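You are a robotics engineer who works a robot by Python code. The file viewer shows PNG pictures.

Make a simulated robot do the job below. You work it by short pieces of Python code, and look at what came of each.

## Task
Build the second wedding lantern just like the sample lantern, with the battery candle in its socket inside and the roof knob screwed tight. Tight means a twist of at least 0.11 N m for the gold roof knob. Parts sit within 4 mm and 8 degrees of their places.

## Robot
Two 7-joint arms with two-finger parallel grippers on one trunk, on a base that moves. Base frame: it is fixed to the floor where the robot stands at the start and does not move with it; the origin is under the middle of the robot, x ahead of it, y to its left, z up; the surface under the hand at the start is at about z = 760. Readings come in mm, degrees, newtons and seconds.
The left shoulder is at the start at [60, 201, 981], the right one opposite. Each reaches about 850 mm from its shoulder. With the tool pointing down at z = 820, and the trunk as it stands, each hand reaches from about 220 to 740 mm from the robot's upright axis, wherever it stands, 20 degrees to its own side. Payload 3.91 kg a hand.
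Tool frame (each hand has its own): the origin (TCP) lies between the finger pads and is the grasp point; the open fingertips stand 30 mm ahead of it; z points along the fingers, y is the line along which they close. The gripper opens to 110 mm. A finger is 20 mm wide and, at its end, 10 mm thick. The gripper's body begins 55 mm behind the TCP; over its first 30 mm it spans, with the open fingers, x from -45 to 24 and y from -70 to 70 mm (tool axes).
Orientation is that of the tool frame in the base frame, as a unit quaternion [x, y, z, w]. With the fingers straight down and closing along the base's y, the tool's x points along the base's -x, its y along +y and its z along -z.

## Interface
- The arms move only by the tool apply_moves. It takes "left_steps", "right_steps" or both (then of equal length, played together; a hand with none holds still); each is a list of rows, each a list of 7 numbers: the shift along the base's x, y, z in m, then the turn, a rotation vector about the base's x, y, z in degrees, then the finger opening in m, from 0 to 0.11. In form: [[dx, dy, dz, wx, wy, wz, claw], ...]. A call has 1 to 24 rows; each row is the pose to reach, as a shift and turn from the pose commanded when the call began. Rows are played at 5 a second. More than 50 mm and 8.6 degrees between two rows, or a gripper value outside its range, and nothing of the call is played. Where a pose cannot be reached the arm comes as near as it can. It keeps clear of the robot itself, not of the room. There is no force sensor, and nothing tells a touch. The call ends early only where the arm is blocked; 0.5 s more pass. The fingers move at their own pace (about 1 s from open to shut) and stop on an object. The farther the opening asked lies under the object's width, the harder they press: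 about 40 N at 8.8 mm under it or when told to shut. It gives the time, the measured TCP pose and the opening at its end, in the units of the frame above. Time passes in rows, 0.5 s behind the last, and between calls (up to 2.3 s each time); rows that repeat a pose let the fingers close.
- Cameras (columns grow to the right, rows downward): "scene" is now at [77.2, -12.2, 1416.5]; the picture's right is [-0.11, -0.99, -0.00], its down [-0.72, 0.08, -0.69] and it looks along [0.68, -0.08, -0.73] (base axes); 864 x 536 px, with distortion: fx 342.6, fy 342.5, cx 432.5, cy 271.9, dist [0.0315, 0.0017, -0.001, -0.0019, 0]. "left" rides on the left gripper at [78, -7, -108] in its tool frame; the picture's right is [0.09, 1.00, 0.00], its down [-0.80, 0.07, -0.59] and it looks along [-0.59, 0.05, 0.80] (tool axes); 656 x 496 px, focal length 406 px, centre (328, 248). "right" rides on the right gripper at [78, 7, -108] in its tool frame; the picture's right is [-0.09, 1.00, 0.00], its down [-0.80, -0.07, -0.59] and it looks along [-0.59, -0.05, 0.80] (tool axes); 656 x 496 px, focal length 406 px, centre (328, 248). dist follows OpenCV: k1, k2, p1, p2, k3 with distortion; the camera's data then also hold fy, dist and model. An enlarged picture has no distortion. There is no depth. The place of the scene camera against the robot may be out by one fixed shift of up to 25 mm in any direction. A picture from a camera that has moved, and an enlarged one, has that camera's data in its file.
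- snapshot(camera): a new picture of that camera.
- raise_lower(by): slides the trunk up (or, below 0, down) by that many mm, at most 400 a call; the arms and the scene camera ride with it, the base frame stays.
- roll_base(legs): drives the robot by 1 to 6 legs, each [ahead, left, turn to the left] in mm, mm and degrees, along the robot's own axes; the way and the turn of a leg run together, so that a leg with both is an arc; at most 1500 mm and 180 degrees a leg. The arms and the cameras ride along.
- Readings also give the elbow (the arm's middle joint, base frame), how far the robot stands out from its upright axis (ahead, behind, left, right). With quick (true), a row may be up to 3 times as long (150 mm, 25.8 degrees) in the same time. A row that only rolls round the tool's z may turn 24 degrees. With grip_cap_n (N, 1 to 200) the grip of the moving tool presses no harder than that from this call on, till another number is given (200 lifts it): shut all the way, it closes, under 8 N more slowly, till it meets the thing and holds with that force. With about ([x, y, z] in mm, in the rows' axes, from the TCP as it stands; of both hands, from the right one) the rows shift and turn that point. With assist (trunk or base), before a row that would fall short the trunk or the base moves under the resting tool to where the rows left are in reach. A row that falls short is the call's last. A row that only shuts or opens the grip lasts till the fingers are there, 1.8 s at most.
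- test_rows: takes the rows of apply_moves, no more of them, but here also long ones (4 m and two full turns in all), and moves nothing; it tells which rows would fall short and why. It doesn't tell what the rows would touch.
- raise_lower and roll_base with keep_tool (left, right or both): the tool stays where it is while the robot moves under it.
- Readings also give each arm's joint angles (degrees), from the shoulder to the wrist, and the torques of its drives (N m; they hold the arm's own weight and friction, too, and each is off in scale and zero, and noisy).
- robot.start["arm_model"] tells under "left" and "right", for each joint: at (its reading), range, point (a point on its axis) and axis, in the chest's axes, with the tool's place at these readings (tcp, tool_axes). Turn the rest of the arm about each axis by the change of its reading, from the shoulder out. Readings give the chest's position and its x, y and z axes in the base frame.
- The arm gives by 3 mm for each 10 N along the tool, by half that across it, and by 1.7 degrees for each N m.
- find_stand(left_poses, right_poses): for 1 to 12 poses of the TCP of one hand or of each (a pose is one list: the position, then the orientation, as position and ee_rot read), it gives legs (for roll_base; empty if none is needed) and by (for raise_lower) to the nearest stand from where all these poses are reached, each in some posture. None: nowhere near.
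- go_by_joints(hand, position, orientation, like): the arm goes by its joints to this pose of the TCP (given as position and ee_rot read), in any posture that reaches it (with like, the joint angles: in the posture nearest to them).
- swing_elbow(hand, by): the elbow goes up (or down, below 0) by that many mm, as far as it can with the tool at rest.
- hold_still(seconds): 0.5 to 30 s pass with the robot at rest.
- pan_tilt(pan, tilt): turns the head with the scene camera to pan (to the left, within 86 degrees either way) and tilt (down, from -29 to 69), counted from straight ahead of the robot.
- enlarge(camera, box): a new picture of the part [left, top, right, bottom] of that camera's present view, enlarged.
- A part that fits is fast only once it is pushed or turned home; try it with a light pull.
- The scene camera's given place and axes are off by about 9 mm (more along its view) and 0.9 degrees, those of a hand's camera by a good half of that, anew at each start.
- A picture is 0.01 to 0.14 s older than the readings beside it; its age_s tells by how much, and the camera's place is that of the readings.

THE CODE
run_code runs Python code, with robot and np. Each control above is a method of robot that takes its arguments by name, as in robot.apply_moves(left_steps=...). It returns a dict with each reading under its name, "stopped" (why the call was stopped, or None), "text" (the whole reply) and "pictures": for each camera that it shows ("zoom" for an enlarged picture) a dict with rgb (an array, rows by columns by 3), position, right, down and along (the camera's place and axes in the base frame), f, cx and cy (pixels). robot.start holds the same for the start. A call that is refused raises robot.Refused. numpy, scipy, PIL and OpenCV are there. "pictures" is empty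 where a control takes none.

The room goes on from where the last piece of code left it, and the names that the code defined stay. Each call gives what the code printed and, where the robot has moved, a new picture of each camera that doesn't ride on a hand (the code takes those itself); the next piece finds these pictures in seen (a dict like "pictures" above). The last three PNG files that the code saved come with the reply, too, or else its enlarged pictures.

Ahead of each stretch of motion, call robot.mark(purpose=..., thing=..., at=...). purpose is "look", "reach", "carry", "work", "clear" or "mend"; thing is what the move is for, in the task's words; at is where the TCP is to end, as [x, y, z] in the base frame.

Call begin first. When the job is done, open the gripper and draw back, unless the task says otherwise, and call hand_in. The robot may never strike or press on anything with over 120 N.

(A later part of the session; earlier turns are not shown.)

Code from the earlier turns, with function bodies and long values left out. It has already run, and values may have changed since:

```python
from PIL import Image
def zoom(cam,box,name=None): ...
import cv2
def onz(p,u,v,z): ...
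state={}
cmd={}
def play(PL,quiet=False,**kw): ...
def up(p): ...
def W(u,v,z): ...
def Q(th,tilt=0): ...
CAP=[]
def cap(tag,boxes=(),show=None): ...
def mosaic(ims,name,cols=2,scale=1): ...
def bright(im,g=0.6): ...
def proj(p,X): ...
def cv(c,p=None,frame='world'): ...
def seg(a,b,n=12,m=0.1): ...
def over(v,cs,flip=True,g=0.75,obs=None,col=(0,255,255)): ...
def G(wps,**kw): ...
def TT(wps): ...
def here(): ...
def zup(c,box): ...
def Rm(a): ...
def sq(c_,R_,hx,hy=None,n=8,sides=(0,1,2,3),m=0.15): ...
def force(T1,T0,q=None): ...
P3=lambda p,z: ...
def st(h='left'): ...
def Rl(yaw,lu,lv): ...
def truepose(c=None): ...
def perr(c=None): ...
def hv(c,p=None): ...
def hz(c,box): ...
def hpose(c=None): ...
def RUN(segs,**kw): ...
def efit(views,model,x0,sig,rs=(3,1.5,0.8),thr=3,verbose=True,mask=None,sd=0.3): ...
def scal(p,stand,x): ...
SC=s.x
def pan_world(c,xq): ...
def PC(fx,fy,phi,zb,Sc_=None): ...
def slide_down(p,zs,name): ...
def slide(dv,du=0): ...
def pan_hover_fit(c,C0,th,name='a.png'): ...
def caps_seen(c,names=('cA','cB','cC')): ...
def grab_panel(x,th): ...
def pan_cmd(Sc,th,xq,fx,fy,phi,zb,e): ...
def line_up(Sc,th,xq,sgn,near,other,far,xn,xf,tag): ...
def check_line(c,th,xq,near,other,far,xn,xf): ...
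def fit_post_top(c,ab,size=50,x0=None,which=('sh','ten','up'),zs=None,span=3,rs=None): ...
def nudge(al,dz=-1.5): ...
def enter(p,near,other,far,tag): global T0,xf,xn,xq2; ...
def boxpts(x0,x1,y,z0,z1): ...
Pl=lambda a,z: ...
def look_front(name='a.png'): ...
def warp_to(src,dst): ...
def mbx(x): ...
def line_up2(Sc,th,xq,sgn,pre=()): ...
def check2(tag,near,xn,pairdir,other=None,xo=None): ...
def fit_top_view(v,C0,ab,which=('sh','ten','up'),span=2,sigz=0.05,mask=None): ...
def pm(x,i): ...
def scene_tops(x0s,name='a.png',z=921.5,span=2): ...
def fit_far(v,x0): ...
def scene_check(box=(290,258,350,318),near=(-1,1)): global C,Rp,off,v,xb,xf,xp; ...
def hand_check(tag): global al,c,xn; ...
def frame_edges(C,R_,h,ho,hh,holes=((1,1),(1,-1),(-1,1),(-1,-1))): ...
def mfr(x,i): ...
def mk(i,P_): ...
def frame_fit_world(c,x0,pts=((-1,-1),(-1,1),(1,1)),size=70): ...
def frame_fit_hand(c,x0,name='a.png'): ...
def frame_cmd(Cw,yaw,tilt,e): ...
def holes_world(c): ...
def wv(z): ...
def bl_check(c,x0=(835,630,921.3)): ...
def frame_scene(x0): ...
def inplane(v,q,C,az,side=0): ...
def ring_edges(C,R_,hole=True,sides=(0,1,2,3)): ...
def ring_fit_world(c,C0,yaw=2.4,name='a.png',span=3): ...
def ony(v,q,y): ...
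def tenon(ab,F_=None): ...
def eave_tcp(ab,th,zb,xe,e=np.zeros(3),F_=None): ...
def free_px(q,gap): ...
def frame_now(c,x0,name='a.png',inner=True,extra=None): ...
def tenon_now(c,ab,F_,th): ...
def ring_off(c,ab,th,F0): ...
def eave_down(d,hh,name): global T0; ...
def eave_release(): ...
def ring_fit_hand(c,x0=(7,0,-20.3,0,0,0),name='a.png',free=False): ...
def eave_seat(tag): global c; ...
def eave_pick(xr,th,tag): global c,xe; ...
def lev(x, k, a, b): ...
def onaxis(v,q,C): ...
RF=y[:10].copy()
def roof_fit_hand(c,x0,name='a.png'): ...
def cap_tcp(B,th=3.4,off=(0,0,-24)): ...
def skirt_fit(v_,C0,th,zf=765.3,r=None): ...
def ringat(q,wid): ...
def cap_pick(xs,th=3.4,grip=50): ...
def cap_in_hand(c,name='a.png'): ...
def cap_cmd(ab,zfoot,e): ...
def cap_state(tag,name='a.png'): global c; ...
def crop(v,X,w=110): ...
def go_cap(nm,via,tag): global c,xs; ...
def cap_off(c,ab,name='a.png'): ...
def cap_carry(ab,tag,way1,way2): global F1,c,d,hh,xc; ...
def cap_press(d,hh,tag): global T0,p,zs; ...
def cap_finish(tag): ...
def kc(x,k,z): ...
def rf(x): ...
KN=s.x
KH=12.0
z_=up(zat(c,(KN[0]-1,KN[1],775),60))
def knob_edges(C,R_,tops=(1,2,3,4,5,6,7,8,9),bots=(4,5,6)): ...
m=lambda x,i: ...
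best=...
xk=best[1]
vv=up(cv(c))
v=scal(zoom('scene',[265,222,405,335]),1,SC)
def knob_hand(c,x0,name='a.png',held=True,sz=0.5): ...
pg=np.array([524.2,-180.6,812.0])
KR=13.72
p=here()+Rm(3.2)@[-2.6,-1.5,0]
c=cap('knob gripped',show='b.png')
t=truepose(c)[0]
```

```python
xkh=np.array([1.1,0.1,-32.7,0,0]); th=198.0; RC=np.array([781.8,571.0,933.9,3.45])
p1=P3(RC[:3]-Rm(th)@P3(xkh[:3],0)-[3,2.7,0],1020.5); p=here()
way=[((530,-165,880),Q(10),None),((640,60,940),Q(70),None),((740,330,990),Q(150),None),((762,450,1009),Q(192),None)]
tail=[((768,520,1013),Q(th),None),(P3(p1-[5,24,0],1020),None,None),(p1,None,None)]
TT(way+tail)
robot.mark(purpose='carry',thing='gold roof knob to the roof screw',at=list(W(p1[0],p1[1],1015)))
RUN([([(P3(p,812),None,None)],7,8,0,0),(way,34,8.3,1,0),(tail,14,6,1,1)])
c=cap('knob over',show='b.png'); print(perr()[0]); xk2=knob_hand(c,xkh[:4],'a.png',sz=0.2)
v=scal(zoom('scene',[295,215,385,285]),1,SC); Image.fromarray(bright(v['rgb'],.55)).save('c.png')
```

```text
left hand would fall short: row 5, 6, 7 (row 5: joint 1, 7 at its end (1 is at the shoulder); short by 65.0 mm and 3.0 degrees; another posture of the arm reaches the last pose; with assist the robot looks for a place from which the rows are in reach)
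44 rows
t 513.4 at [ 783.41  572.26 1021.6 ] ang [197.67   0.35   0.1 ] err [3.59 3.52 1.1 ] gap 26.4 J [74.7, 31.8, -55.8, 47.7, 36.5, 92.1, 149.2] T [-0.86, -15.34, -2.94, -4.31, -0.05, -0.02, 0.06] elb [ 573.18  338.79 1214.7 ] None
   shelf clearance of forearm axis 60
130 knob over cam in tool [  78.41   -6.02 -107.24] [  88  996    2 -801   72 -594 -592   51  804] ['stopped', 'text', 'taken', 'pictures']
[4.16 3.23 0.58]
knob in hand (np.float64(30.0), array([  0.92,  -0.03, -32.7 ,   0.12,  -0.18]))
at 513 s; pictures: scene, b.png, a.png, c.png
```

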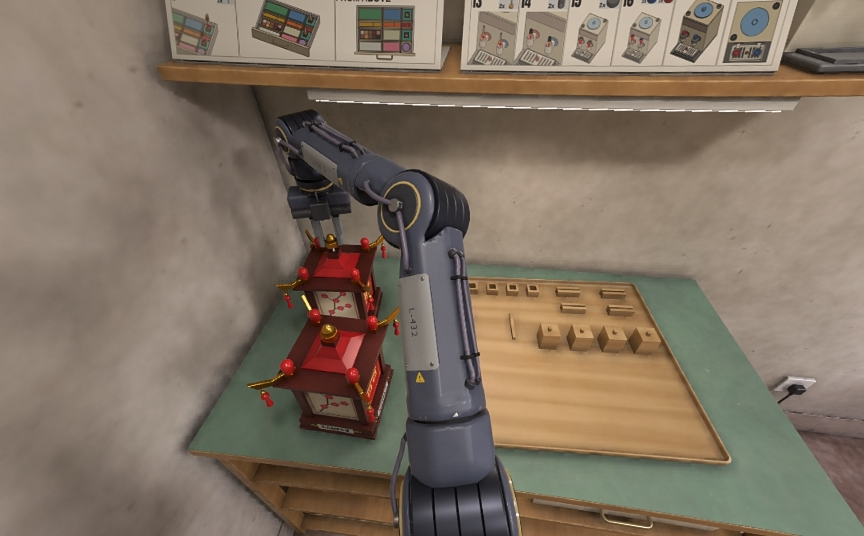

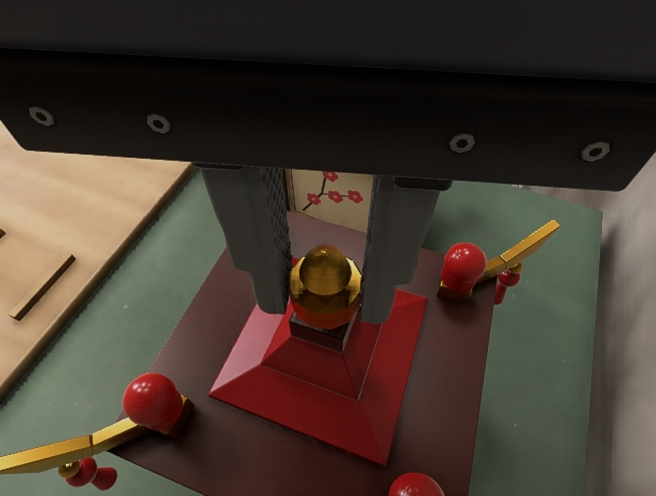

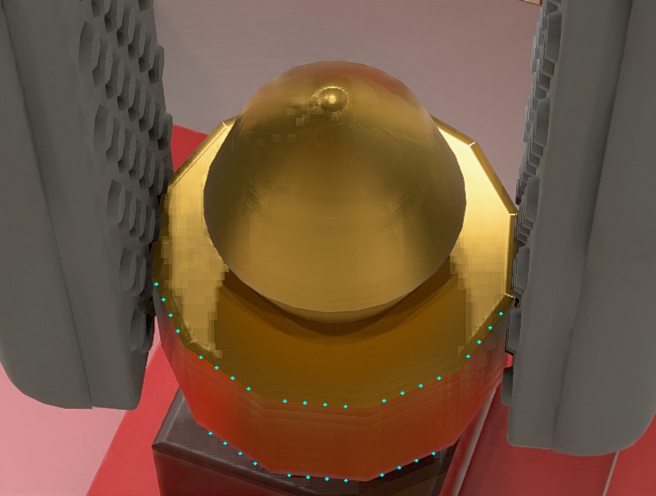

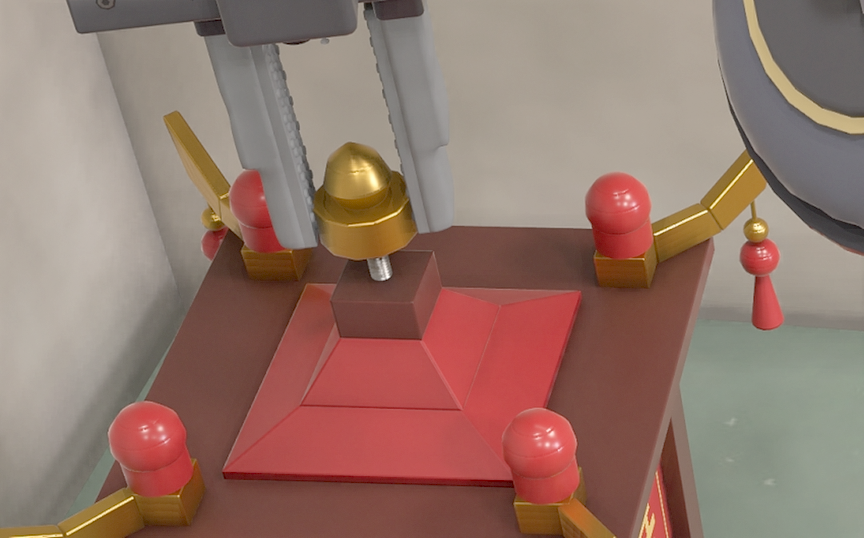

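```python
xkh=np.array([1.0,0.05,-32.7,0,0])
def roof_now(c,x0,name='a.png'):
    vfull=up(cv(c)); x0=np.array(x0,float)
    def m(x,i):
        C=np.array(x[:3]); R_=Rm(x[3])
        return sq(C,R_,RF[4]+.1,n=24,m=.05)+sq(C+[0,0,RF[6]],R_,RF[5],n=16,m=.05)+sq(C+[0,0,RF[9]],R_,RF[7],n=12,m=.05)+sq(C+[0,0,RF[8]],R_,RF[7],n=12,m=.05)
    def mk(i,P_):
        q=proj(vfull,P_); d=(P_-x0[:3])[:,:2]@((vfull['position']-x0[:3])[:2]/np.linalg.norm((vfull['position']-x0[:3])[:2]))
        return free_px(q,c['gap'])&~((q[:,1]<331)&(abs(q[:,0]-326)<50))&(d>-5)
    vs=[zup(c,b) for b in([190,290,350,411],[310,290,470,411],[190,375,350,496],[310,375,470,496])]
    best=None
    for du in(-1.5,0,1.5):
        for dv in(-1.5,0,1.5):
            x=efit(vs,m,x0+[du,dv,0,0],[3,3,1,1],rs=(1.2,0.7,0.4),thr=0.9,verbose=False,mask=mk); sc=efit.q[0]*efit.q[1]
            if best is None or sc>best[0]: best=(sc,x)
    x=best[1]; print('roof',best)
    if name: mosaic([over(v_,m(x,0),False,.6) for v_ in vs],name,cols=2,scale=0.9)
    return x
R1=roof_now(c,RC); t,Rh=hpose(c); Kb=t+Rh@xkh[:3]; print('knob foot',Kb,'offset',Kb[:2]-R1[:2],'over block',Kb[2]-R1[2]-RF[9],'hand z axis',Rh[:,2]*57.3)
# head camera: knob against block
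def ms(x,i):
    C=np.array([x[0],x[1],R1[2]]); R_=Rm(3.4); k=RF[7]; P_=lambda a,b,z:C+R_@[a*k,b*k,z]
    return [seg(P_(-1,-1,z),P_(-1,1,z),10) for z in(RF[8],RF[9])]+[seg(P_(-1,-1,z),P_(1,-1,z),8) for z in(RF[8],RF[9])]+[seg(P_(-1,1,RF[8]),P_(-1,1,RF[9]),6),seg(P_(1,-1,RF[8]),P_(1,-1,RF[9]),6),seg(P_(-1,1,RF[9]),P_(0,1,RF[9]),5)]
xb_=efit([v],ms,R1[:2]+[1,1],[3,3],rs=(2.5,1.2,0.6),thr=0.7)
mk_=lambda x,i:knob_edges(np.array([x[0],x[1],Kb[2]]),Rm(18),tops=(3,4,5,6,7),bots=(3,4,5,6,7))
xk_=efit([v],mk_,xb_+Kb[:2]-R1[:2],[3,3],rs=(1.5,0.8,0.5),thr=0.7); print('head camera offset',xk_-xb_)
mosaic([over(v,ms(xb_,0)+mk_(xk_,0),False,.55)[100:380,250:520]],'c.png',cols=1,scale=3)
```

```text
roof (np.float64(169.0), array([779.98, 570.21, 934.29,   3.39]))
knob foot [783.27 571.65 988.38] offset [3.29 1.44] over block 15.096899569190732 hand z axis [-0.4  -0.07 57.3 ]
fit [783.21 572.55] n 53 inl 0.89 med 0.13
fit [785.16 573.54] n 38 inl 0.74 med 0.16
head camera offset [1.95 0.99]
at 513 s; pictures: a.png, c.png
```

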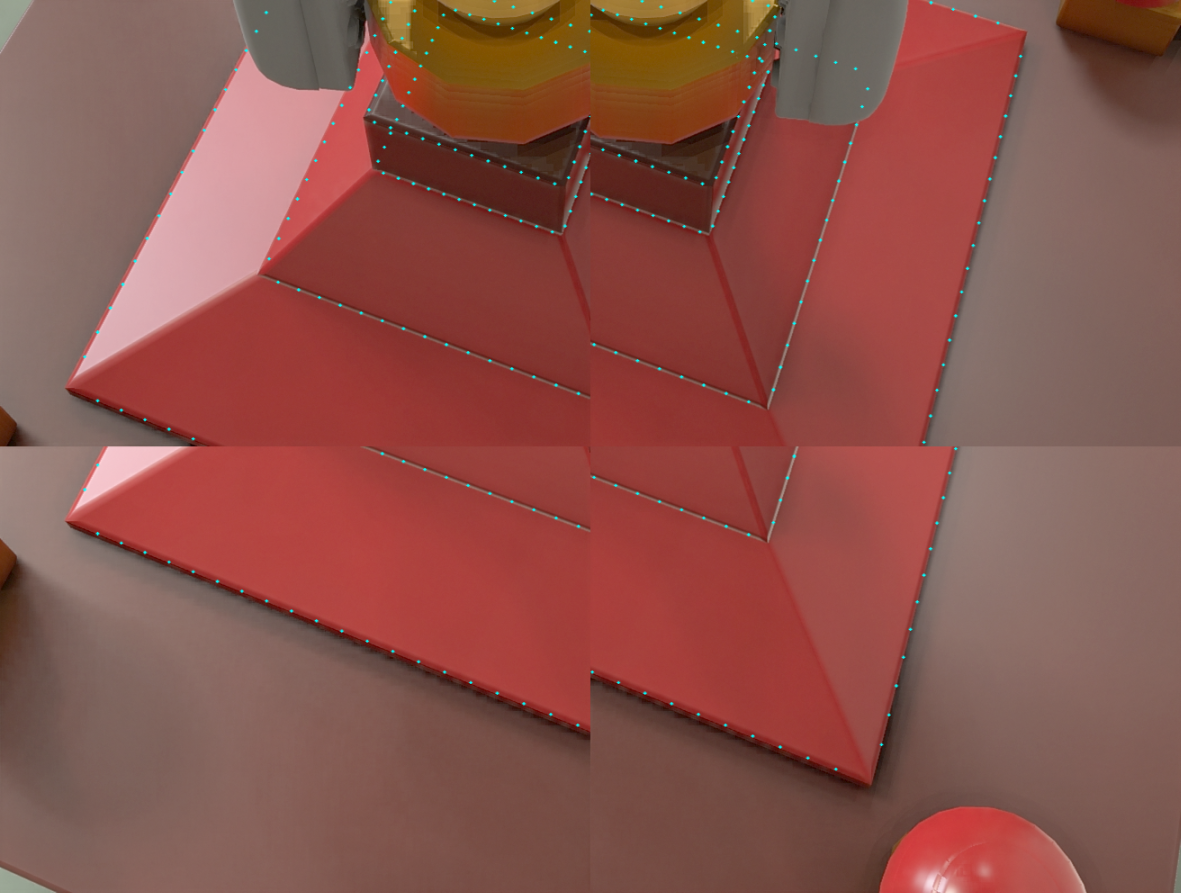

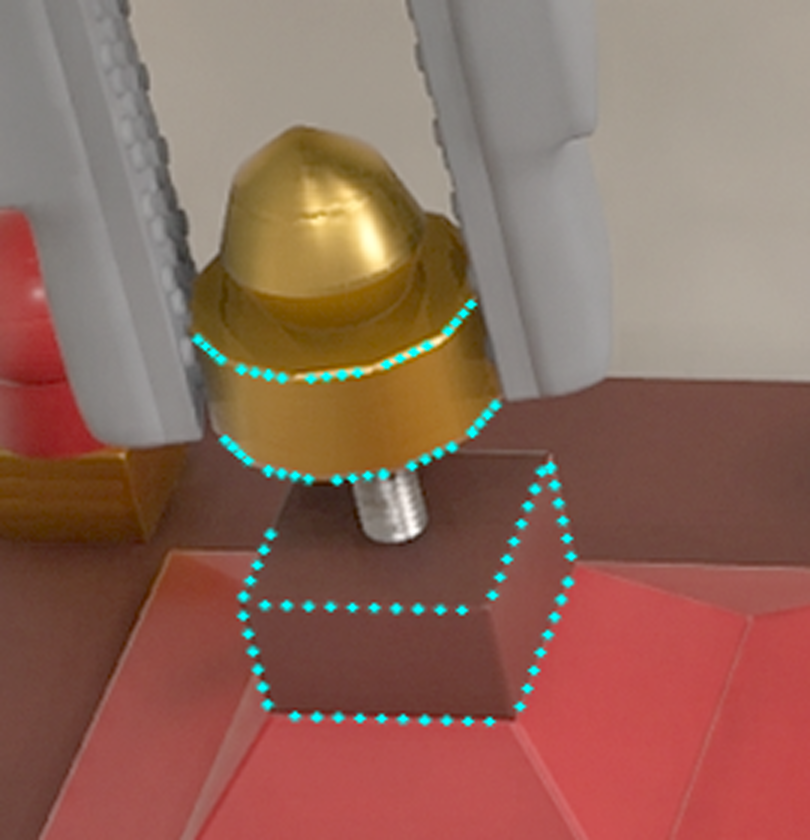

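```python
def knob_offset(tag):
    global c,R1,v,xb_,xk_,Kb
    c=cap(tag); R1=roof_now(c,R1,None); t,Rh=hpose(c); Kb=t+Rh@xkh[:3]; oh=Kb[:2]-R1[:2]; g=Kb[2]-R1[2]-RF[9]
    v=scal(zoom('scene',[295,215,385,285]),1,SC)
    xb_=efit([v],ms,xb_,[3,3],rs=(1.5,1.0,0.6),thr=0.7,verbose=False); yaw=np.degrees(np.arctan2(Rh[1,0],Rh[0,0]))%30
    mk_=lambda x,i:knob_edges(np.array([x[0],x[1],Kb[2]]),Rm(yaw),tops=(3,4,5,6,7),bots=(3,4,5,6,7))
    xk_=efit([v],mk_,xb_+oh,[3,3],rs=(1.5,0.8,0.5),thr=0.7,verbose=False); os_=xk_-xb_
    a=-(np.array(Rh[:2,0]))*-0.56; b=np.array([1.15,0.57]); dl=((oh-os_)@(b-a))/((b-a)@(b-a))
    print('hand',oh,'head',os_,'gap',g,'-> offset',(oh+a*dl+os_+b*dl)/2,'gap',g-dl)
    mosaic([over(v,ms(xb_,0)+mk_(xk_,0),False,.55)[100:380,250:520]],'c.png',cols=1,scale=3)
    return (oh+a*dl+os_+b*dl)/2,g-dl
G([(here()+[-2.9,-1.4,-1.0],Q(198),None,2),(None,None,None)])
d,g=knob_offset('knob over 2')
```

```text
t 514.1 at [ 780.25  570.99 1019.3 ] ang [197.67   0.35   0.1 ] err [ 3.33  3.66 -0.2 ] gap 26.4 J [73.7, 31.2, -56.1, 49.3, 36.0, 91.3, 148.9] T [-0.65, -15.15, -3.09, -4.35, -0.08, 0.0, 0.09] elb [ 573.19  334.7  1218.1 ] None
   shelf clearance of forearm axis 61
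131 knob over 2 cam in tool [  79.64   -7.11 -108.53] [  88  996    1 -800   72 -596 -594   51  803] ['stopped', 'text', 'taken', 'pictures']
roof (np.float64(186.0), array([780.37, 570.7 , 933.85,   3.36]))
hand [0.07 0.36] head [-1.7   0.08] gap 13.932368356358616 -> offset [-0.52  0.41] gap 12.992230350734337
at 514 s; pictures: scene, c.png
```

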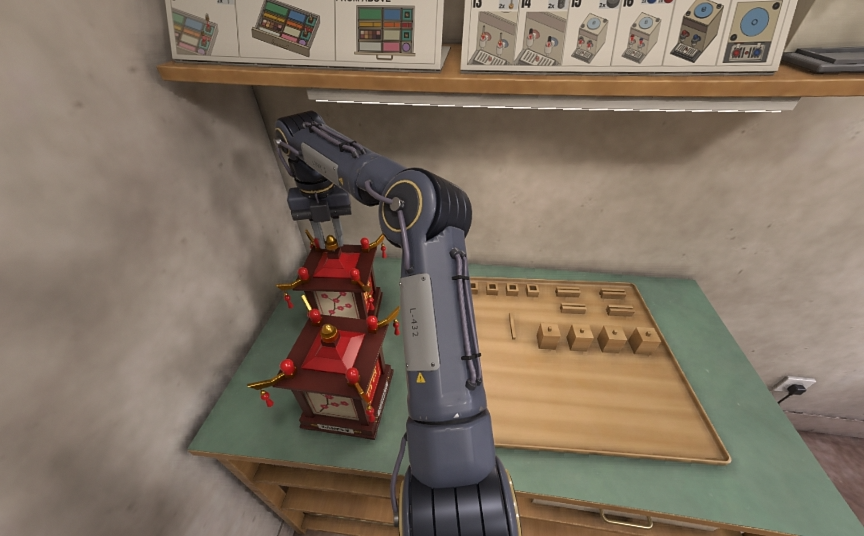

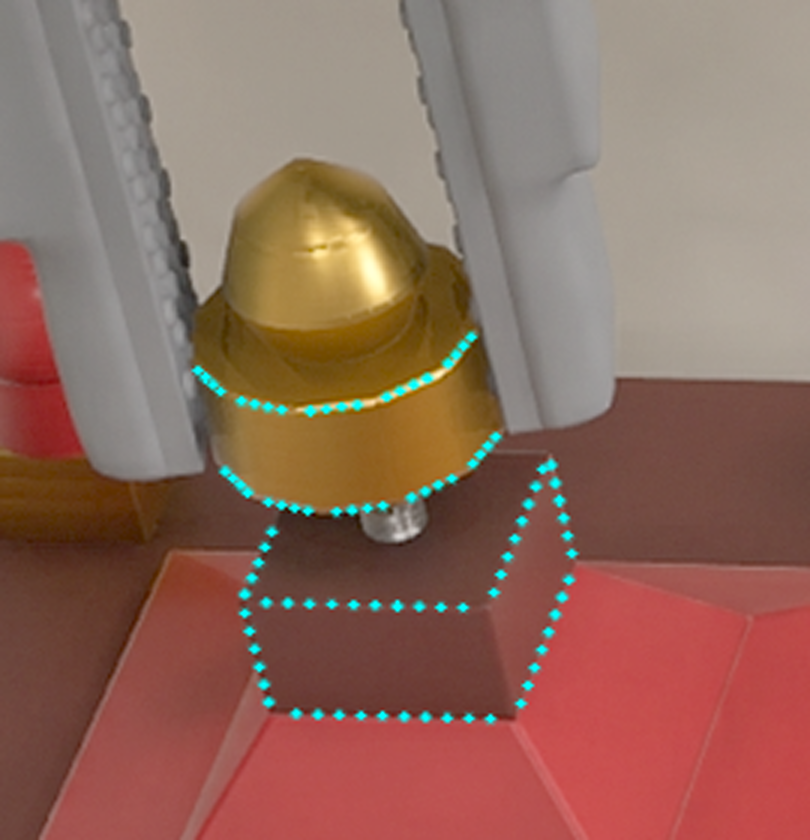

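```python
print(here(),cmd['left'][2])
T0=np.array(state['left_joint torques']); p=here()+[0.4,-0.4,0]; z_block=here()[2]-13.0   # commanded height at which the knob would lie on the block
robot.mark(purpose='work',thing='gold roof knob onto the roof screw',at=list(W(p[0],p[1],z_block+6)))
G([(P3(p,z_block+5.5),None,None,1.5),(None,None,None)])
print('push',force(state['left_joint torques'],T0))
d,g=knob_offset('knob on screw')
```

```text
[ 776.92  567.34 1019.5 ] 0.0
t 515.7 at [ 781.07  571.64 1010.5 ] ang [197.67   0.35   0.1 ] err [ 3.75  4.71 -1.5 ] gap 26.4 J [73.4, 31.4, -56.0, 50.6, 36.0, 89.9, 148.5] T [-0.91, -15.63, -3.28, -4.34, -0.09, -0.01, 0.06] elb [ 573.66  332.73 1218.  ] None
   shelf clearance of forearm axis 68
push [-0.42 -0.56  0.91]
132 knob on screw cam in tool [  78.17   -6.6  -108.44] [  90  996    2 -800   74 -596 -593   52  803] ['stopped', 'text', 'taken', 'pictures']
roof (np.float64(168.0), array([780.47, 571.51, 932.79,   3.64]))
hand [ 0.19 -0.26] head [-1.24 -0.66] gap 6.130515435421053 -> offset [-0.28 -0.3 ] gap 5.332446350064653
at 516 s; pictures: scene, c.png
```

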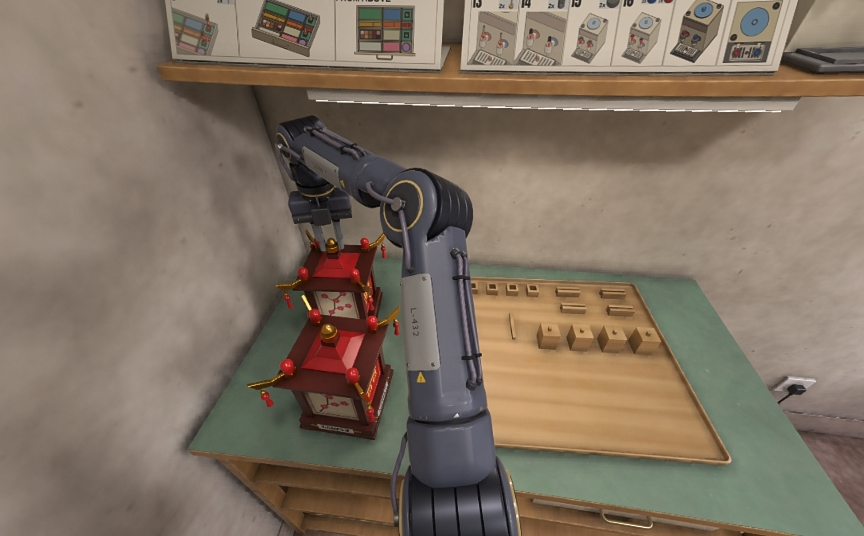

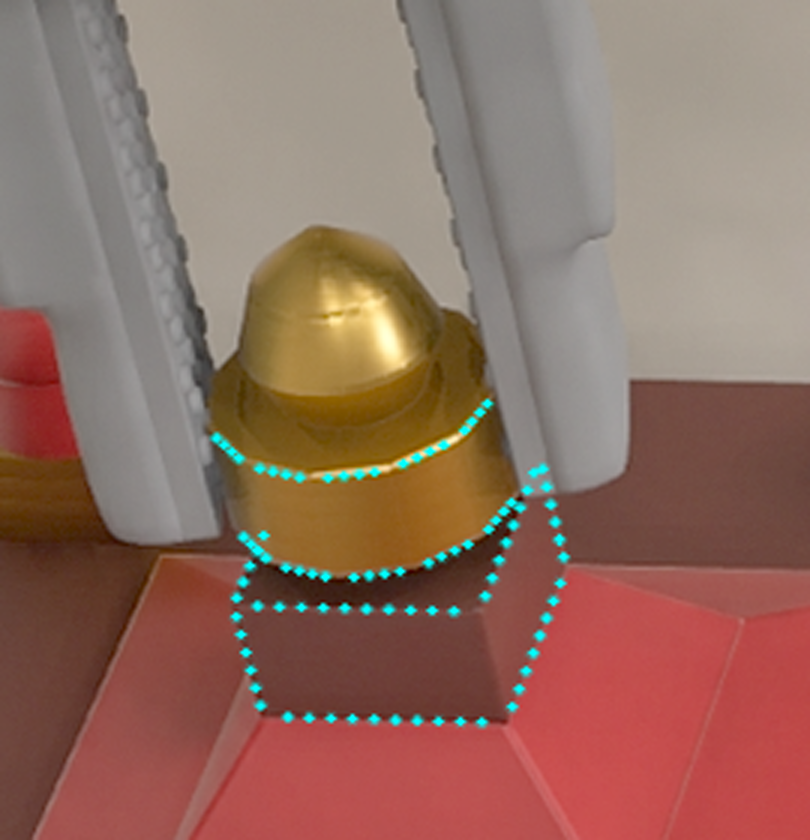

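```python
p=here()+[0,-0.4,0]
G([(P3(p,z_block+1.5),None,None,1.4),(None,None,None)])
print('push',force(state['left_joint torques'],T0))
d,g=knob_offset('knob on thread')
```

```text
t 516.6 at [ 780.32  571.89 1010.1 ] ang [197.67   0.46   0.1 ] err [3.01 5.35 2.1 ] gap 26.4 J [73.4, 31.4, -56.0, 50.8, 36.1, 89.7, 148.5] T [-0.89, -12.6, -2.12, -3.12, -0.06, 0.06, 0.09] elb [ 573.66  332.73 1218.  ] None
   shelf clearance of forearm axis 69
push [ 0.15 -0.33 -5.1 ]
133 knob on thread cam in tool [  77.77   -5.46 -108.59] [  89  996    2 -802   73 -593 -591   52  805] ['stopped', 'text', 'taken', 'pictures']
roof (np.float64(156.0), array([779.51, 571.14, 933.57,   3.56]))
hand [ 0.56 -0.19] head [-1.22 -0.44] gap 4.975017560256511 -> offset [-0.04 -0.13] gap 4.029739886541285
at 517 s; pictures: scene, c.png
```

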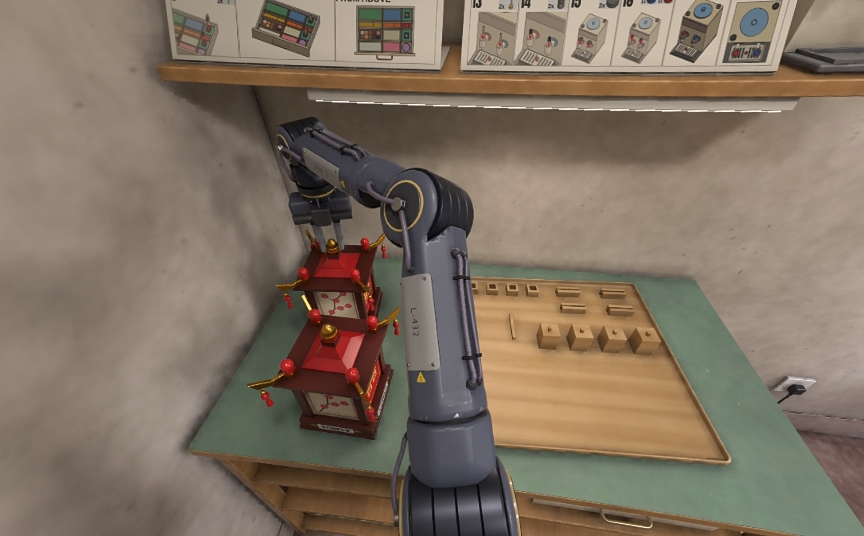

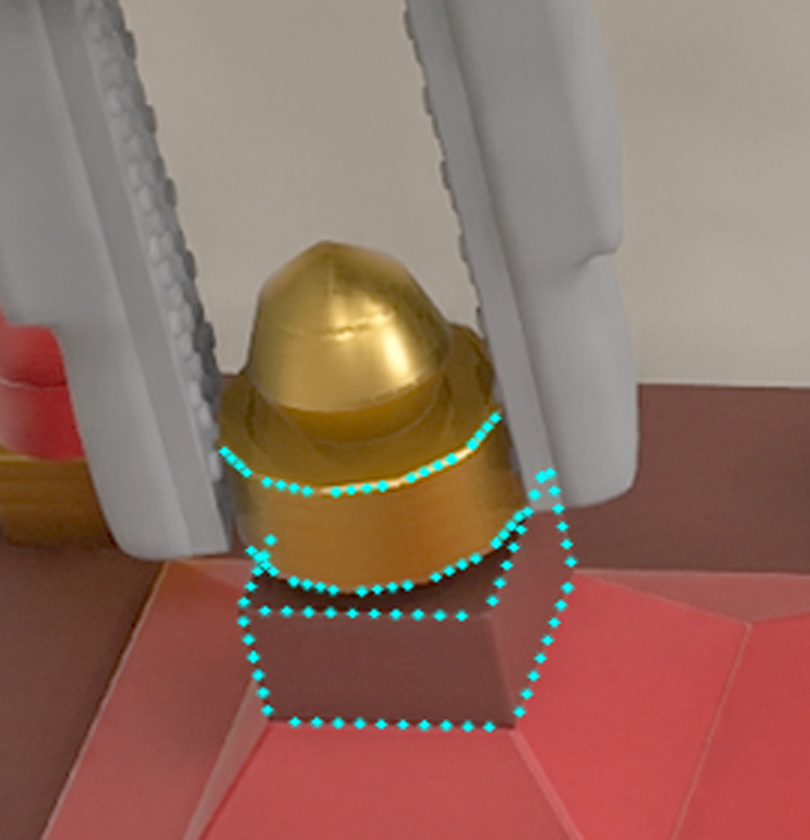

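```python
KC=here()+Rm(th)@[xkh[0],xkh[1],0]; TH=198.0; ECC=np.array([xkh[0],xkh[1],0]); LOG=[]
def turn(dth,step=8,dz=0.0,**kw):
    global TH,KC
    n=int(np.ceil(abs(dth)/step-1e-6)); ps=[]
    for k in range(1,n+1):
        a=TH+dth*k/n; ps.append((W(*(KC+[0,0,dz*k/n]-Rm(a)@ECC)),Q(a),cmd['left'][2]))
    r=play({'left':ps},quiet=True,**kw); TH+=dth; KC=KC+[0,0,dz]; st()
    LOG.append((TH,state['left_joint angles'][6],state['left_joint torques'][6])); print('push',force(state['left_joint torques'],T0),'J7 torque',state['left_joint torques'][6]); return r
robot.mark(purpose='work',thing='gold roof knob screwed on clockwise',at=list(W(*here())))
turn(-120,8,grip_cap_n=16)
R_before=R1.copy()
d,g=knob_offset('knob turn 120'); c_=CAP[-1]; xk2=knob_hand(c_,xkh[:4],'a.png',sz=0.2)
```

```text
t 520.0 at [ 779.6   571.27 1010.7 ] ang [78.01  0.25  0.26] err [3.38 6.08 2.7 ] gap 26.4 J [81.5, 27.5, -36.1, 50.5, 23.2, 87.4, 34.3] T [-0.44, -13.54, -1.41, -3.96, -0.11, 0.09, 0.02] elb [ 551.19  354.44 1232.2 ] None
   shelf clearance of forearm axis 69
push [ 1.13 -0.3  -3.06] J7 torque 0.02
134 knob turn 120 cam in tool [  79.25   -7.11 -107.69] [  88  996    3 -801   73 -594 -592   50  804] ['stopped', 'text', 'taken', 'pictures']
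roof (np.float64(154.0), array([779.75, 571.49, 934.74,   3.13]))
hand [-0.19 -0.26] head [ 0.28 -0.03] gap 3.9739962122403725 -> offset [-0.24 -0.4 ] gap 4.4320445200860235
knob in hand (np.float64(32.0), array([  0.89,  -0.07, -32.71,   0.  ,  -0.41]))
at 520 s; pictures: scene, c.png, a.png
```

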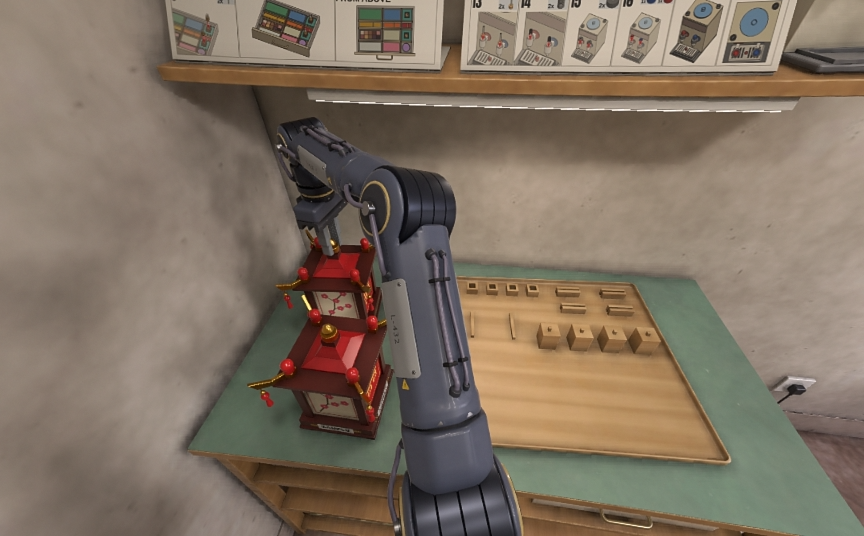

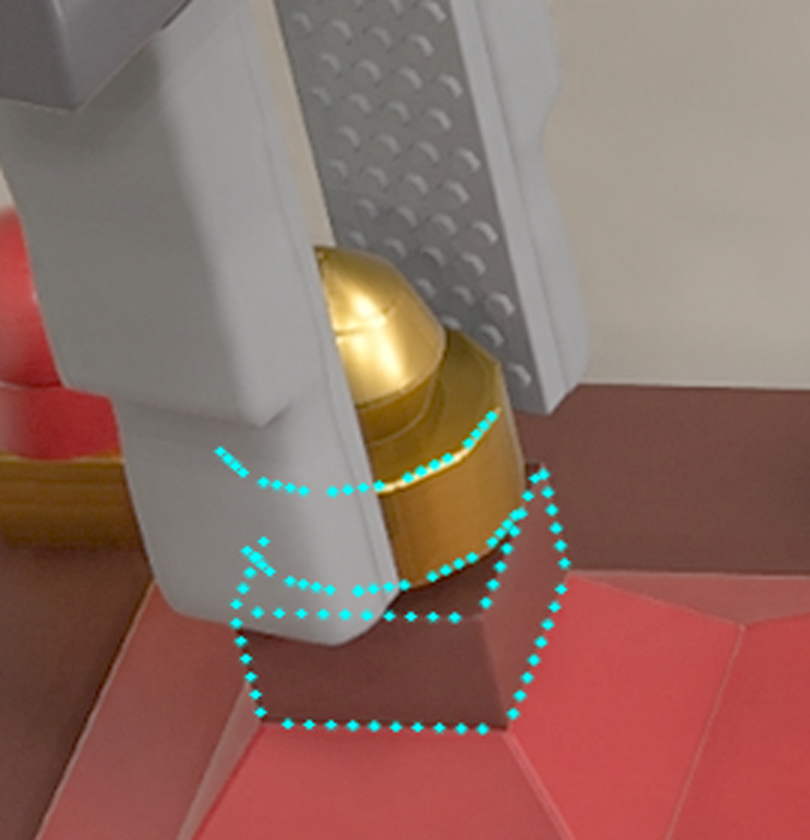

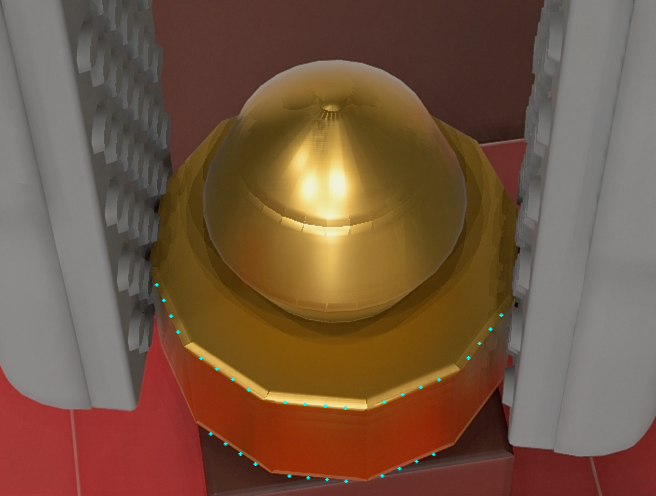

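```python
def head_crop():
    z=scal(zoom('scene',[309,232,357,262]),1,SC); return z
hA=head_crop()
turn(-180,8.2,dz=-0.5)
hB=head_crop()
def shift(a,b,X,w):
    q=proj(a,X)[0].astype(int); A=a['rgb'][q[1]-w:q[1]+w,q[0]-w:q[0]+w].astype(np.float32); B=b['rgb'][q[1]-w-14:q[1]+w+14,q[0]-w-14:q[0]+w+14].astype(np.float32)
    R_=cv2.matchTemplate(B,A,cv2.TM_CCOEFF_NORMED); j,i=np.unravel_index(R_.argmax(),R_.shape); return (i-14,j-14),round(float(R_.max()),2)
print(hB['f']/np.linalg.norm(hB['position']-[783,572,980]),'px/mm')
mosaic([bright(hA['rgb'],.55)[40:400,250:650],bright(hB['rgb'],.55)[40:400,250:650]],'a.png',scale=2)
c=cap('knob turn 300',show='b.png'); xk2=knob_hand(c,xkh[:4],None,sz=0.2)
```

```text
t 524.8 at [ 780.16  573.11 1010.7 ] ang [-101.89    0.3     0.16] err [3.62 5.94 3.2 ] gap 26.4 J [95.8, 24.7, -8.2, 50.9, 7.7, 84.5, -138.6] T [0.79, -13.43, -0.26, -4.81, -0.12, 0.1, 0.08] elb [ 525.03  384.04 1246.  ] None
   shelf clearance of forearm axis 69
push [ 2.73  1.02 -2.63] J7 torque 0.08
6.983174602352048 px/mm
135 knob turn 300 cam in tool [  77.1    -6.6  -108.81] [  89  996   -1 -801   71 -595 -592   54  804] ['stopped', 'text', 'taken', 'pictures']
knob in hand (np.float64(30.0), array([  0.92,  -0.06, -32.7 ,   0.17,  -0.17]))
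at 525 s; pictures: scene, a.png, b.png
```

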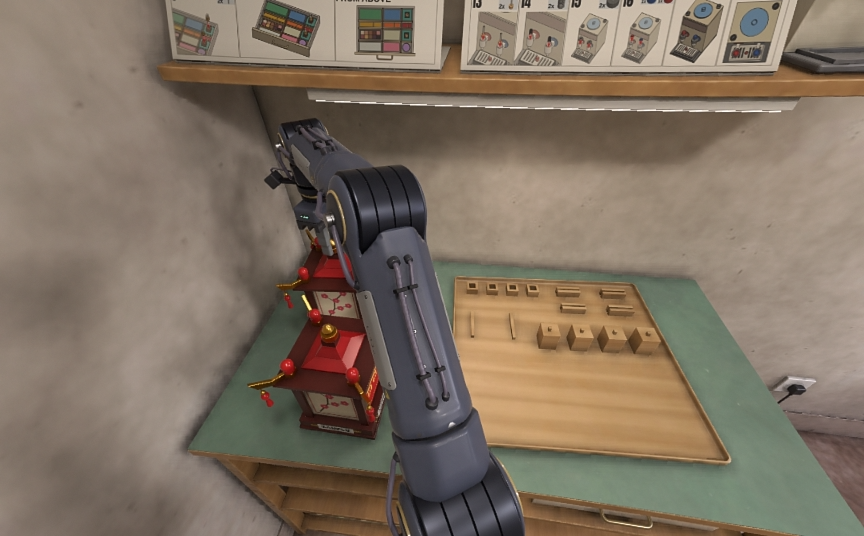

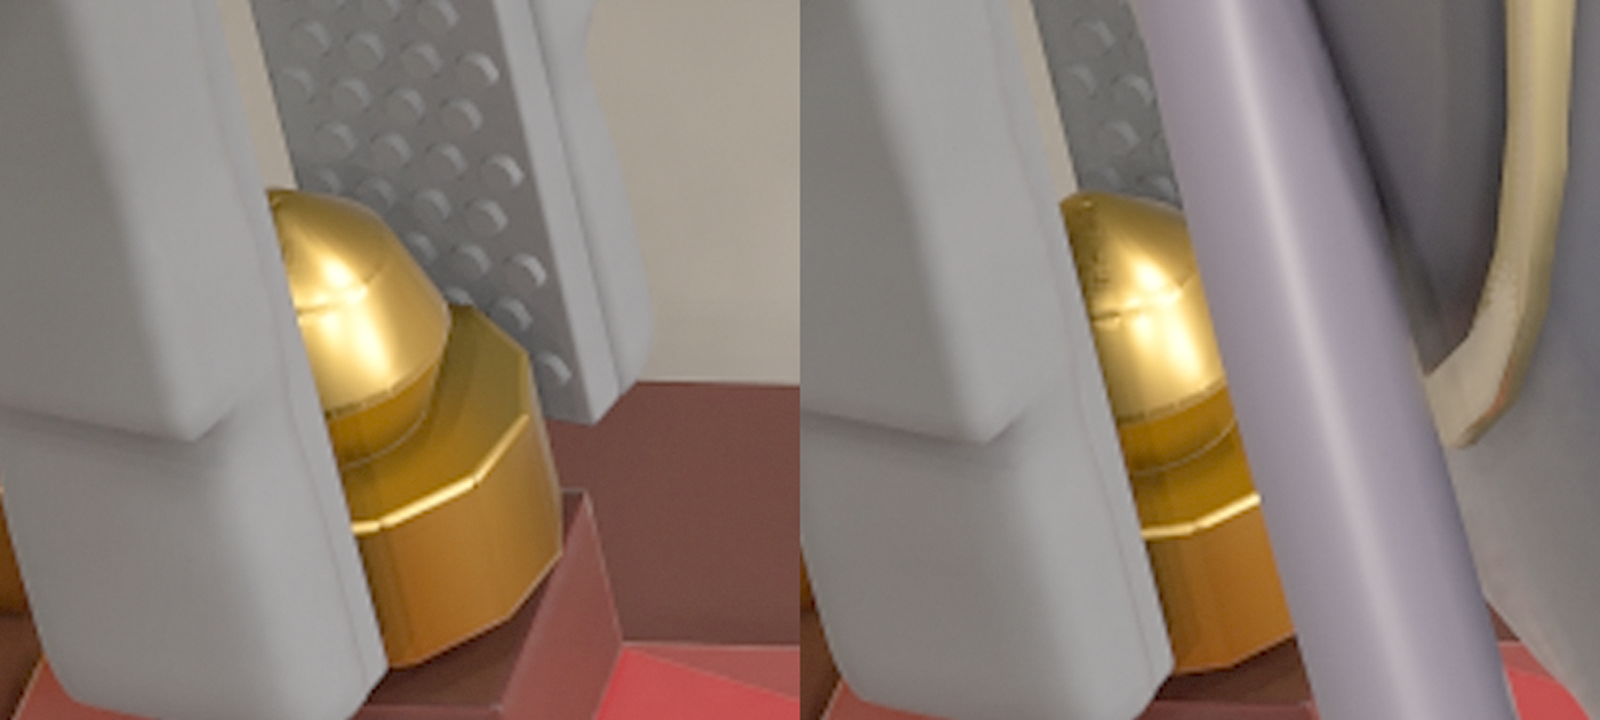

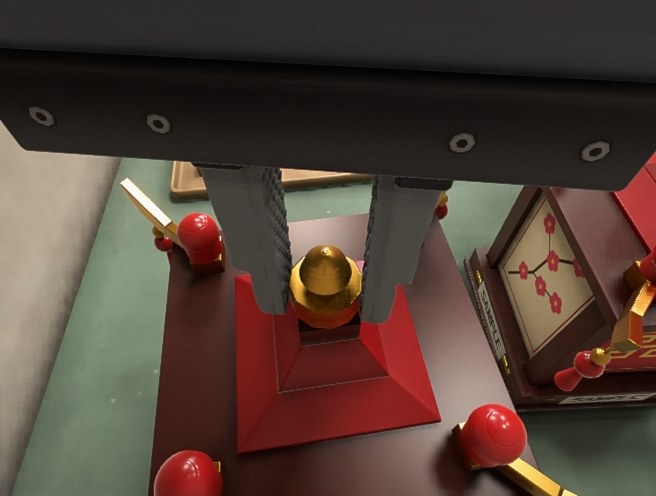

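```python
def rewind(to,z):
    global TH,KC,ECC
    robot.mark(purpose='reach',thing='gold roof knob, for the next stroke',at=list(W(KC[0],KC[1],z)))
    p0=here(); ps=[(W(*P3(p0,z)),Q(TH),cmd['left'][2])]
    KC=P3(KC,z); ECC=np.zeros(3); ps+=[(W(*P3(p0,z)),Q(TH),42),(W(*KC),Q(TH),42)]
    n=int(np.ceil((to-TH)/20)); ps+=[(W(*KC),Q(TH+(to-TH)*k/n),42) for k in range(1,n+1)]
    play({'left':ps},quiet=True); TH=to; st()
rewind(198,z_block+3.6)
c=cap('regrip 1',show='b.png'); xk2=knob_hand(c,[0,0,-33,0],'a.png',held=False,sz=0.3)
hC=head_crop(); mosaic([bright(hC['rgb'],.55)[60:500,200:700]],'c.png',cols=1,scale=2)
```

```text
t 529.3 at [ 779.64  571.72 1010.6 ] ang [197.9    0.12   0.11] err [3.26 5.54 0.5 ] gap 42.3 J [74.0, 30.9, -54.1, 50.8, 34.6, 89.6, 149.2] T [0.27, -14.44, -2.84, -4.6, 0.12, 0.11, 0.1] elb [ 569.16  338.04 1217.7 ] None
   shelf clearance of forearm axis 69
136 regrip 1 cam in tool [  79.05   -6.57 -108.25] [  88  996    0 -801   71 -594 -592   52  804] ['stopped', 'text', 'taken', 'pictures']
knob in hand (np.float64(47.0), array([ -0.71,  -0.34, -32.93,   0.31,  -0.08]))
at 529 s; pictures: scene, b.png, a.png, c.png
```

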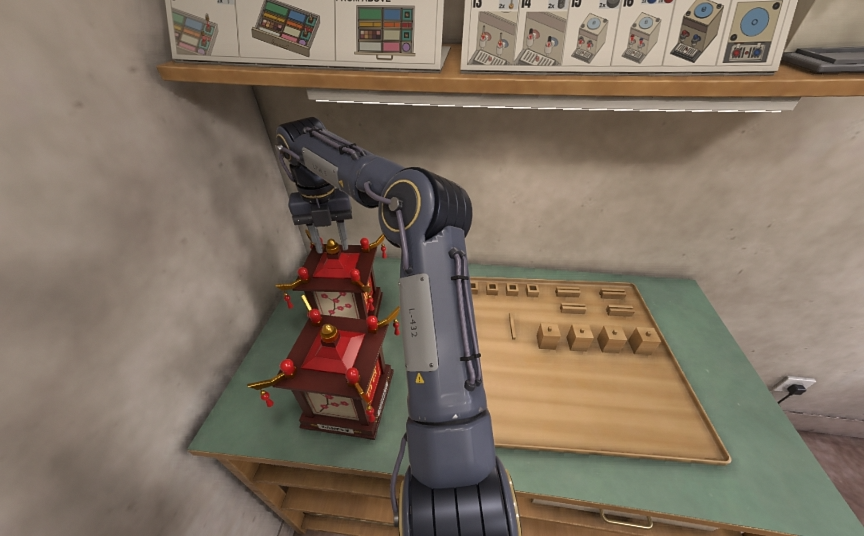

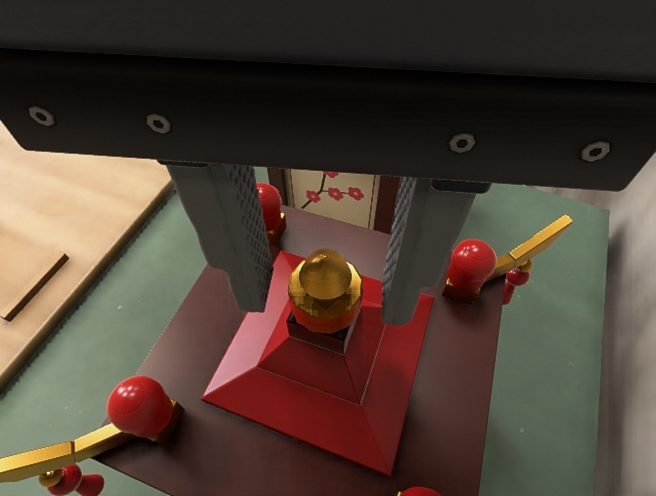

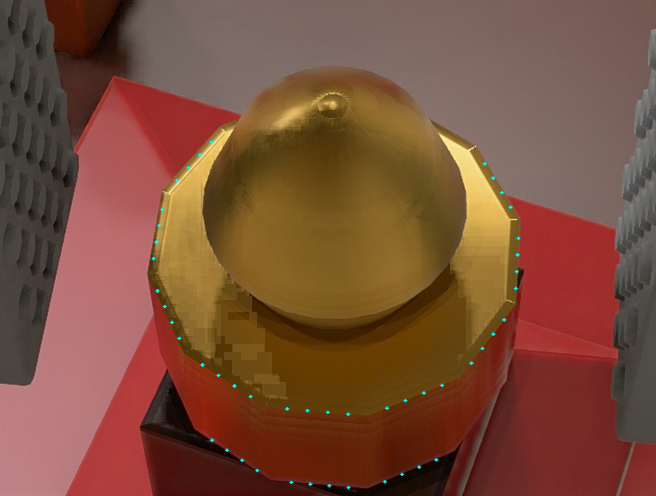

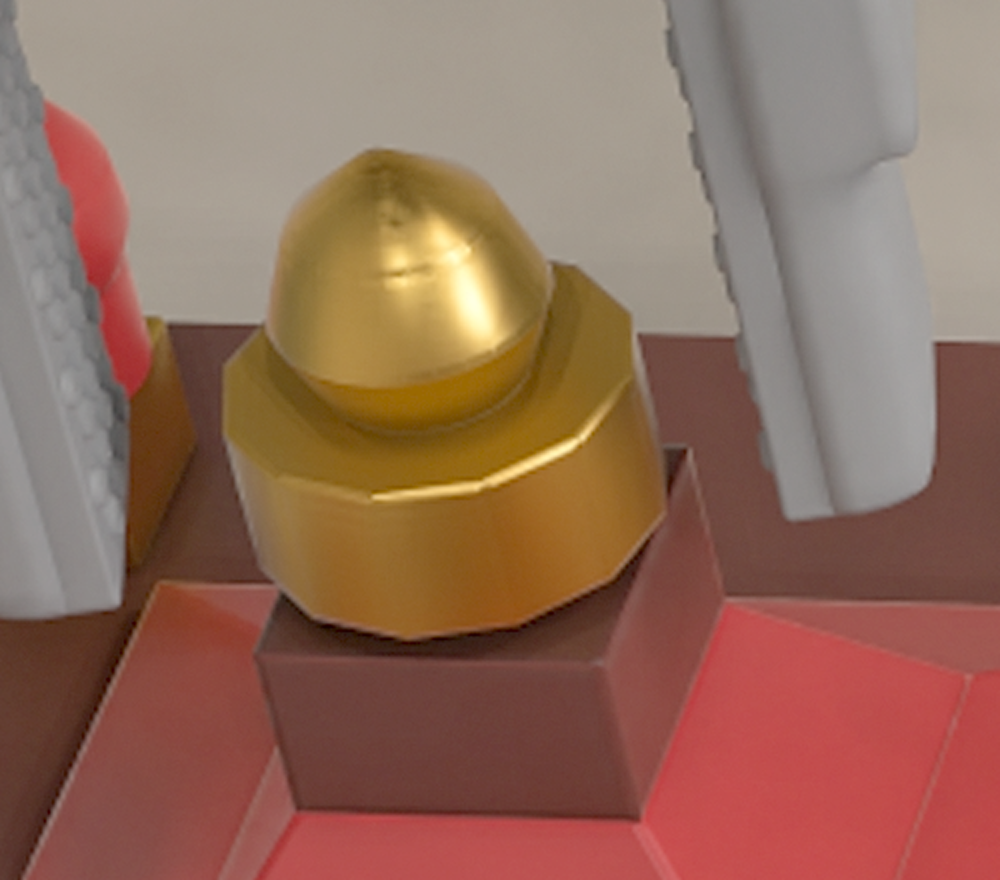

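```python
def gap_now(yaw=18,name='c.png'):
    global xb_
    v=head_crop(); zb=934.0
    def mb(x,i):
        C=np.array([x[0],x[1],zb]); R_=Rm(x[2]); k=RF[7]; P_=lambda a,b,z:C+R_@[a*k,b*k,z]
        return [seg(P_(-1,-1,RF[8]),P_(-1,1,RF[8]),12),seg(P_(-1,-1,RF[8]),P_(1,-1,RF[8]),10),seg(P_(-1,1,RF[8]),P_(-1,1,RF[9]),8),seg(P_(1,-1,RF[8]),P_(1,-1,RF[9]),8),seg(P_(-1,-1,RF[8]),P_(-1,-1,RF[9]),8)]
    x=efit([v],mb,[xb_[0],xb_[1],3.4],[3,3,2],rs=(1.5,1.0,0.5),thr=0.6,verbose=False); xb_=x[:2]
    mk_=lambda y,i:knob_edges(np.array([x[0],x[1],zb+RF[9]+y[0]]),Rm(y[1]),tops=(3,4,5,6,7),bots=(4,5,6))
    best=None
    for g0 in(0,1,2,3,4):
        y=efit([v],mk_,[g0,yaw%30],[3,4],rs=(0.8,0.5),thr=0.7,verbose=False); sc=efit.q[0]*efit.q[1]
        if best is None or sc>best[0]: best=(sc,y)
    print('block',x,'knob gap, yaw',best); mosaic([over(v,mb(x,0)+mk_(best[1],0),False,.55)[60:500,200:700]],name,cols=1,scale=1.8); return best[1][0]
g1=gap_now()
def grip_turn(d,dth,step=15,cap_=16):
    global KC
    robot.mark(purpose='work',thing='gold roof knob screwed on clockwise',at=list(W(*KC)))
    KC=KC+Rm(TH)@[d[0],d[1],0]
    play({'left':[(W(*KC),Q(TH),30),(W(*KC),Q(TH),0)]},quiet=True,grip_cap_n=cap_); print('gap',state['left_finger_gap'])
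    return turn(dth,step)
TT([(KC,Q(198-110),None),(KC,Q(198-220),None),(KC,Q(198-330),None)])
```

```text
block [782.57 572.74   3.69] knob gap, yaw (np.float64(30.0), array([ 3.1 , 18.14]))
left hand would fall short: row 2, 3 (row 2: joint 6, 7 at its end (1 is at the shoulder); short by 2.0 mm and 103.0 degrees; another posture of the arm reaches the last pose; with assist the robot looks for a place from which the rows are in reach)
at 529 s; pictures: scene, c.png
```

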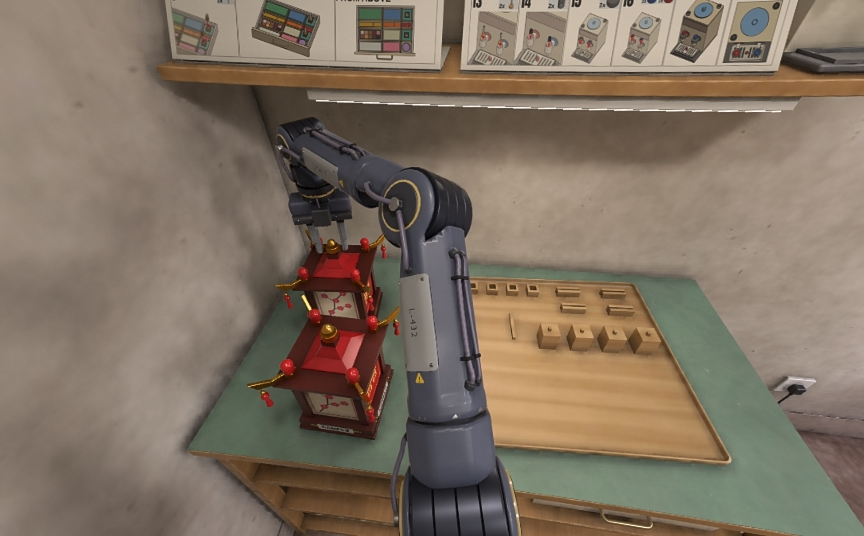

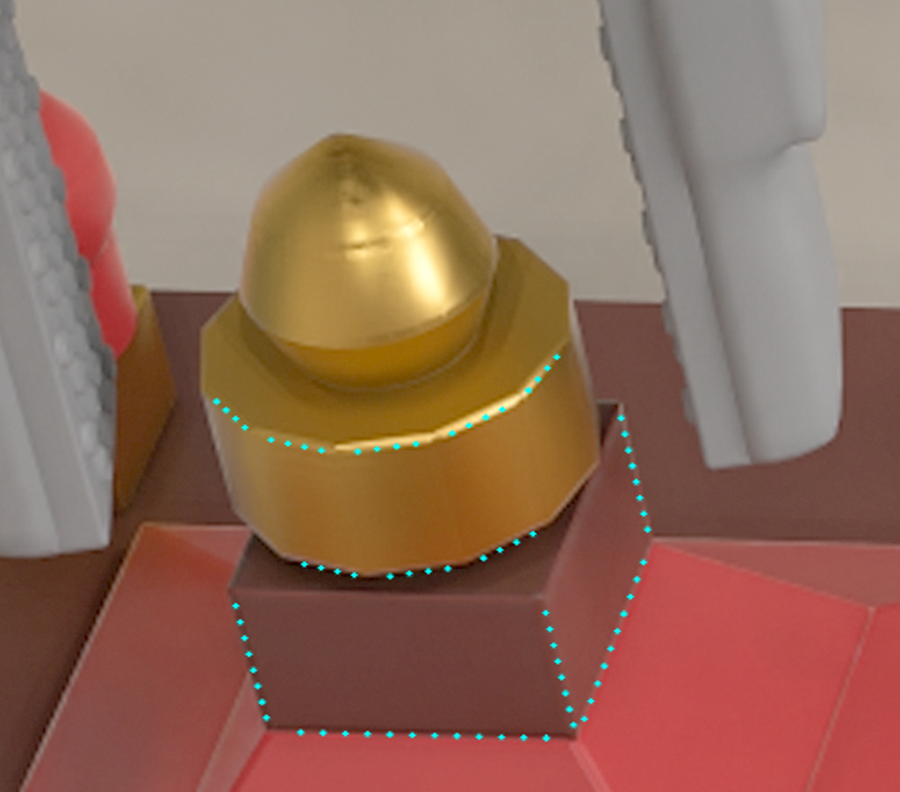

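```python
rows=[[0,0,0,0,0,-15.0*k,0.042] for k in range(1,23)]
r=robot.test_rows(left_steps=rows); print(r['text'])
if 'every row' in r['text']:
    grip_turn([-0.6,-0.3],-330)
    c=cap('stroke 2',show='b.png'); xk2=knob_hand(c,[0,0,-33,0],None,sz=0.3); R1=roof_now(c,R1,None)
```

```text
every row is in reach
gap 26.4
t 535.4 at [ 780.4  571.7 1009.7] ang [-132.43    0.27   -0.17] err [ 3.54  5.05 -0.4 ] gap 26.5 J [98.9, 24.8, -2.3, 50.5, 4.4, 84.8, -167.5] T [0.8, -15.79, -0.32, -5.27, -0.04, 0.0, 0.11] elb [ 524.78  391.38 1239.9 ] None
   shelf clearance of forearm axis 69
push [ 1.43 -0.02  1.36] J7 torque 0.11
137 stroke 2 cam in tool [  78.41   -5.26 -108.11] [  87  996    1 -800   71 -595 -593   51  804] ['stopped', 'text', 'taken', 'pictures']
knob in hand (np.float64(28.0), array([ -0.32,  -0.07, -33.01,   0.21,  -0.21]))
roof (np.float64(172.0), array([780.95, 571.65, 934.45,   0.51]))
at 535 s; pictures: scene, b.png
```

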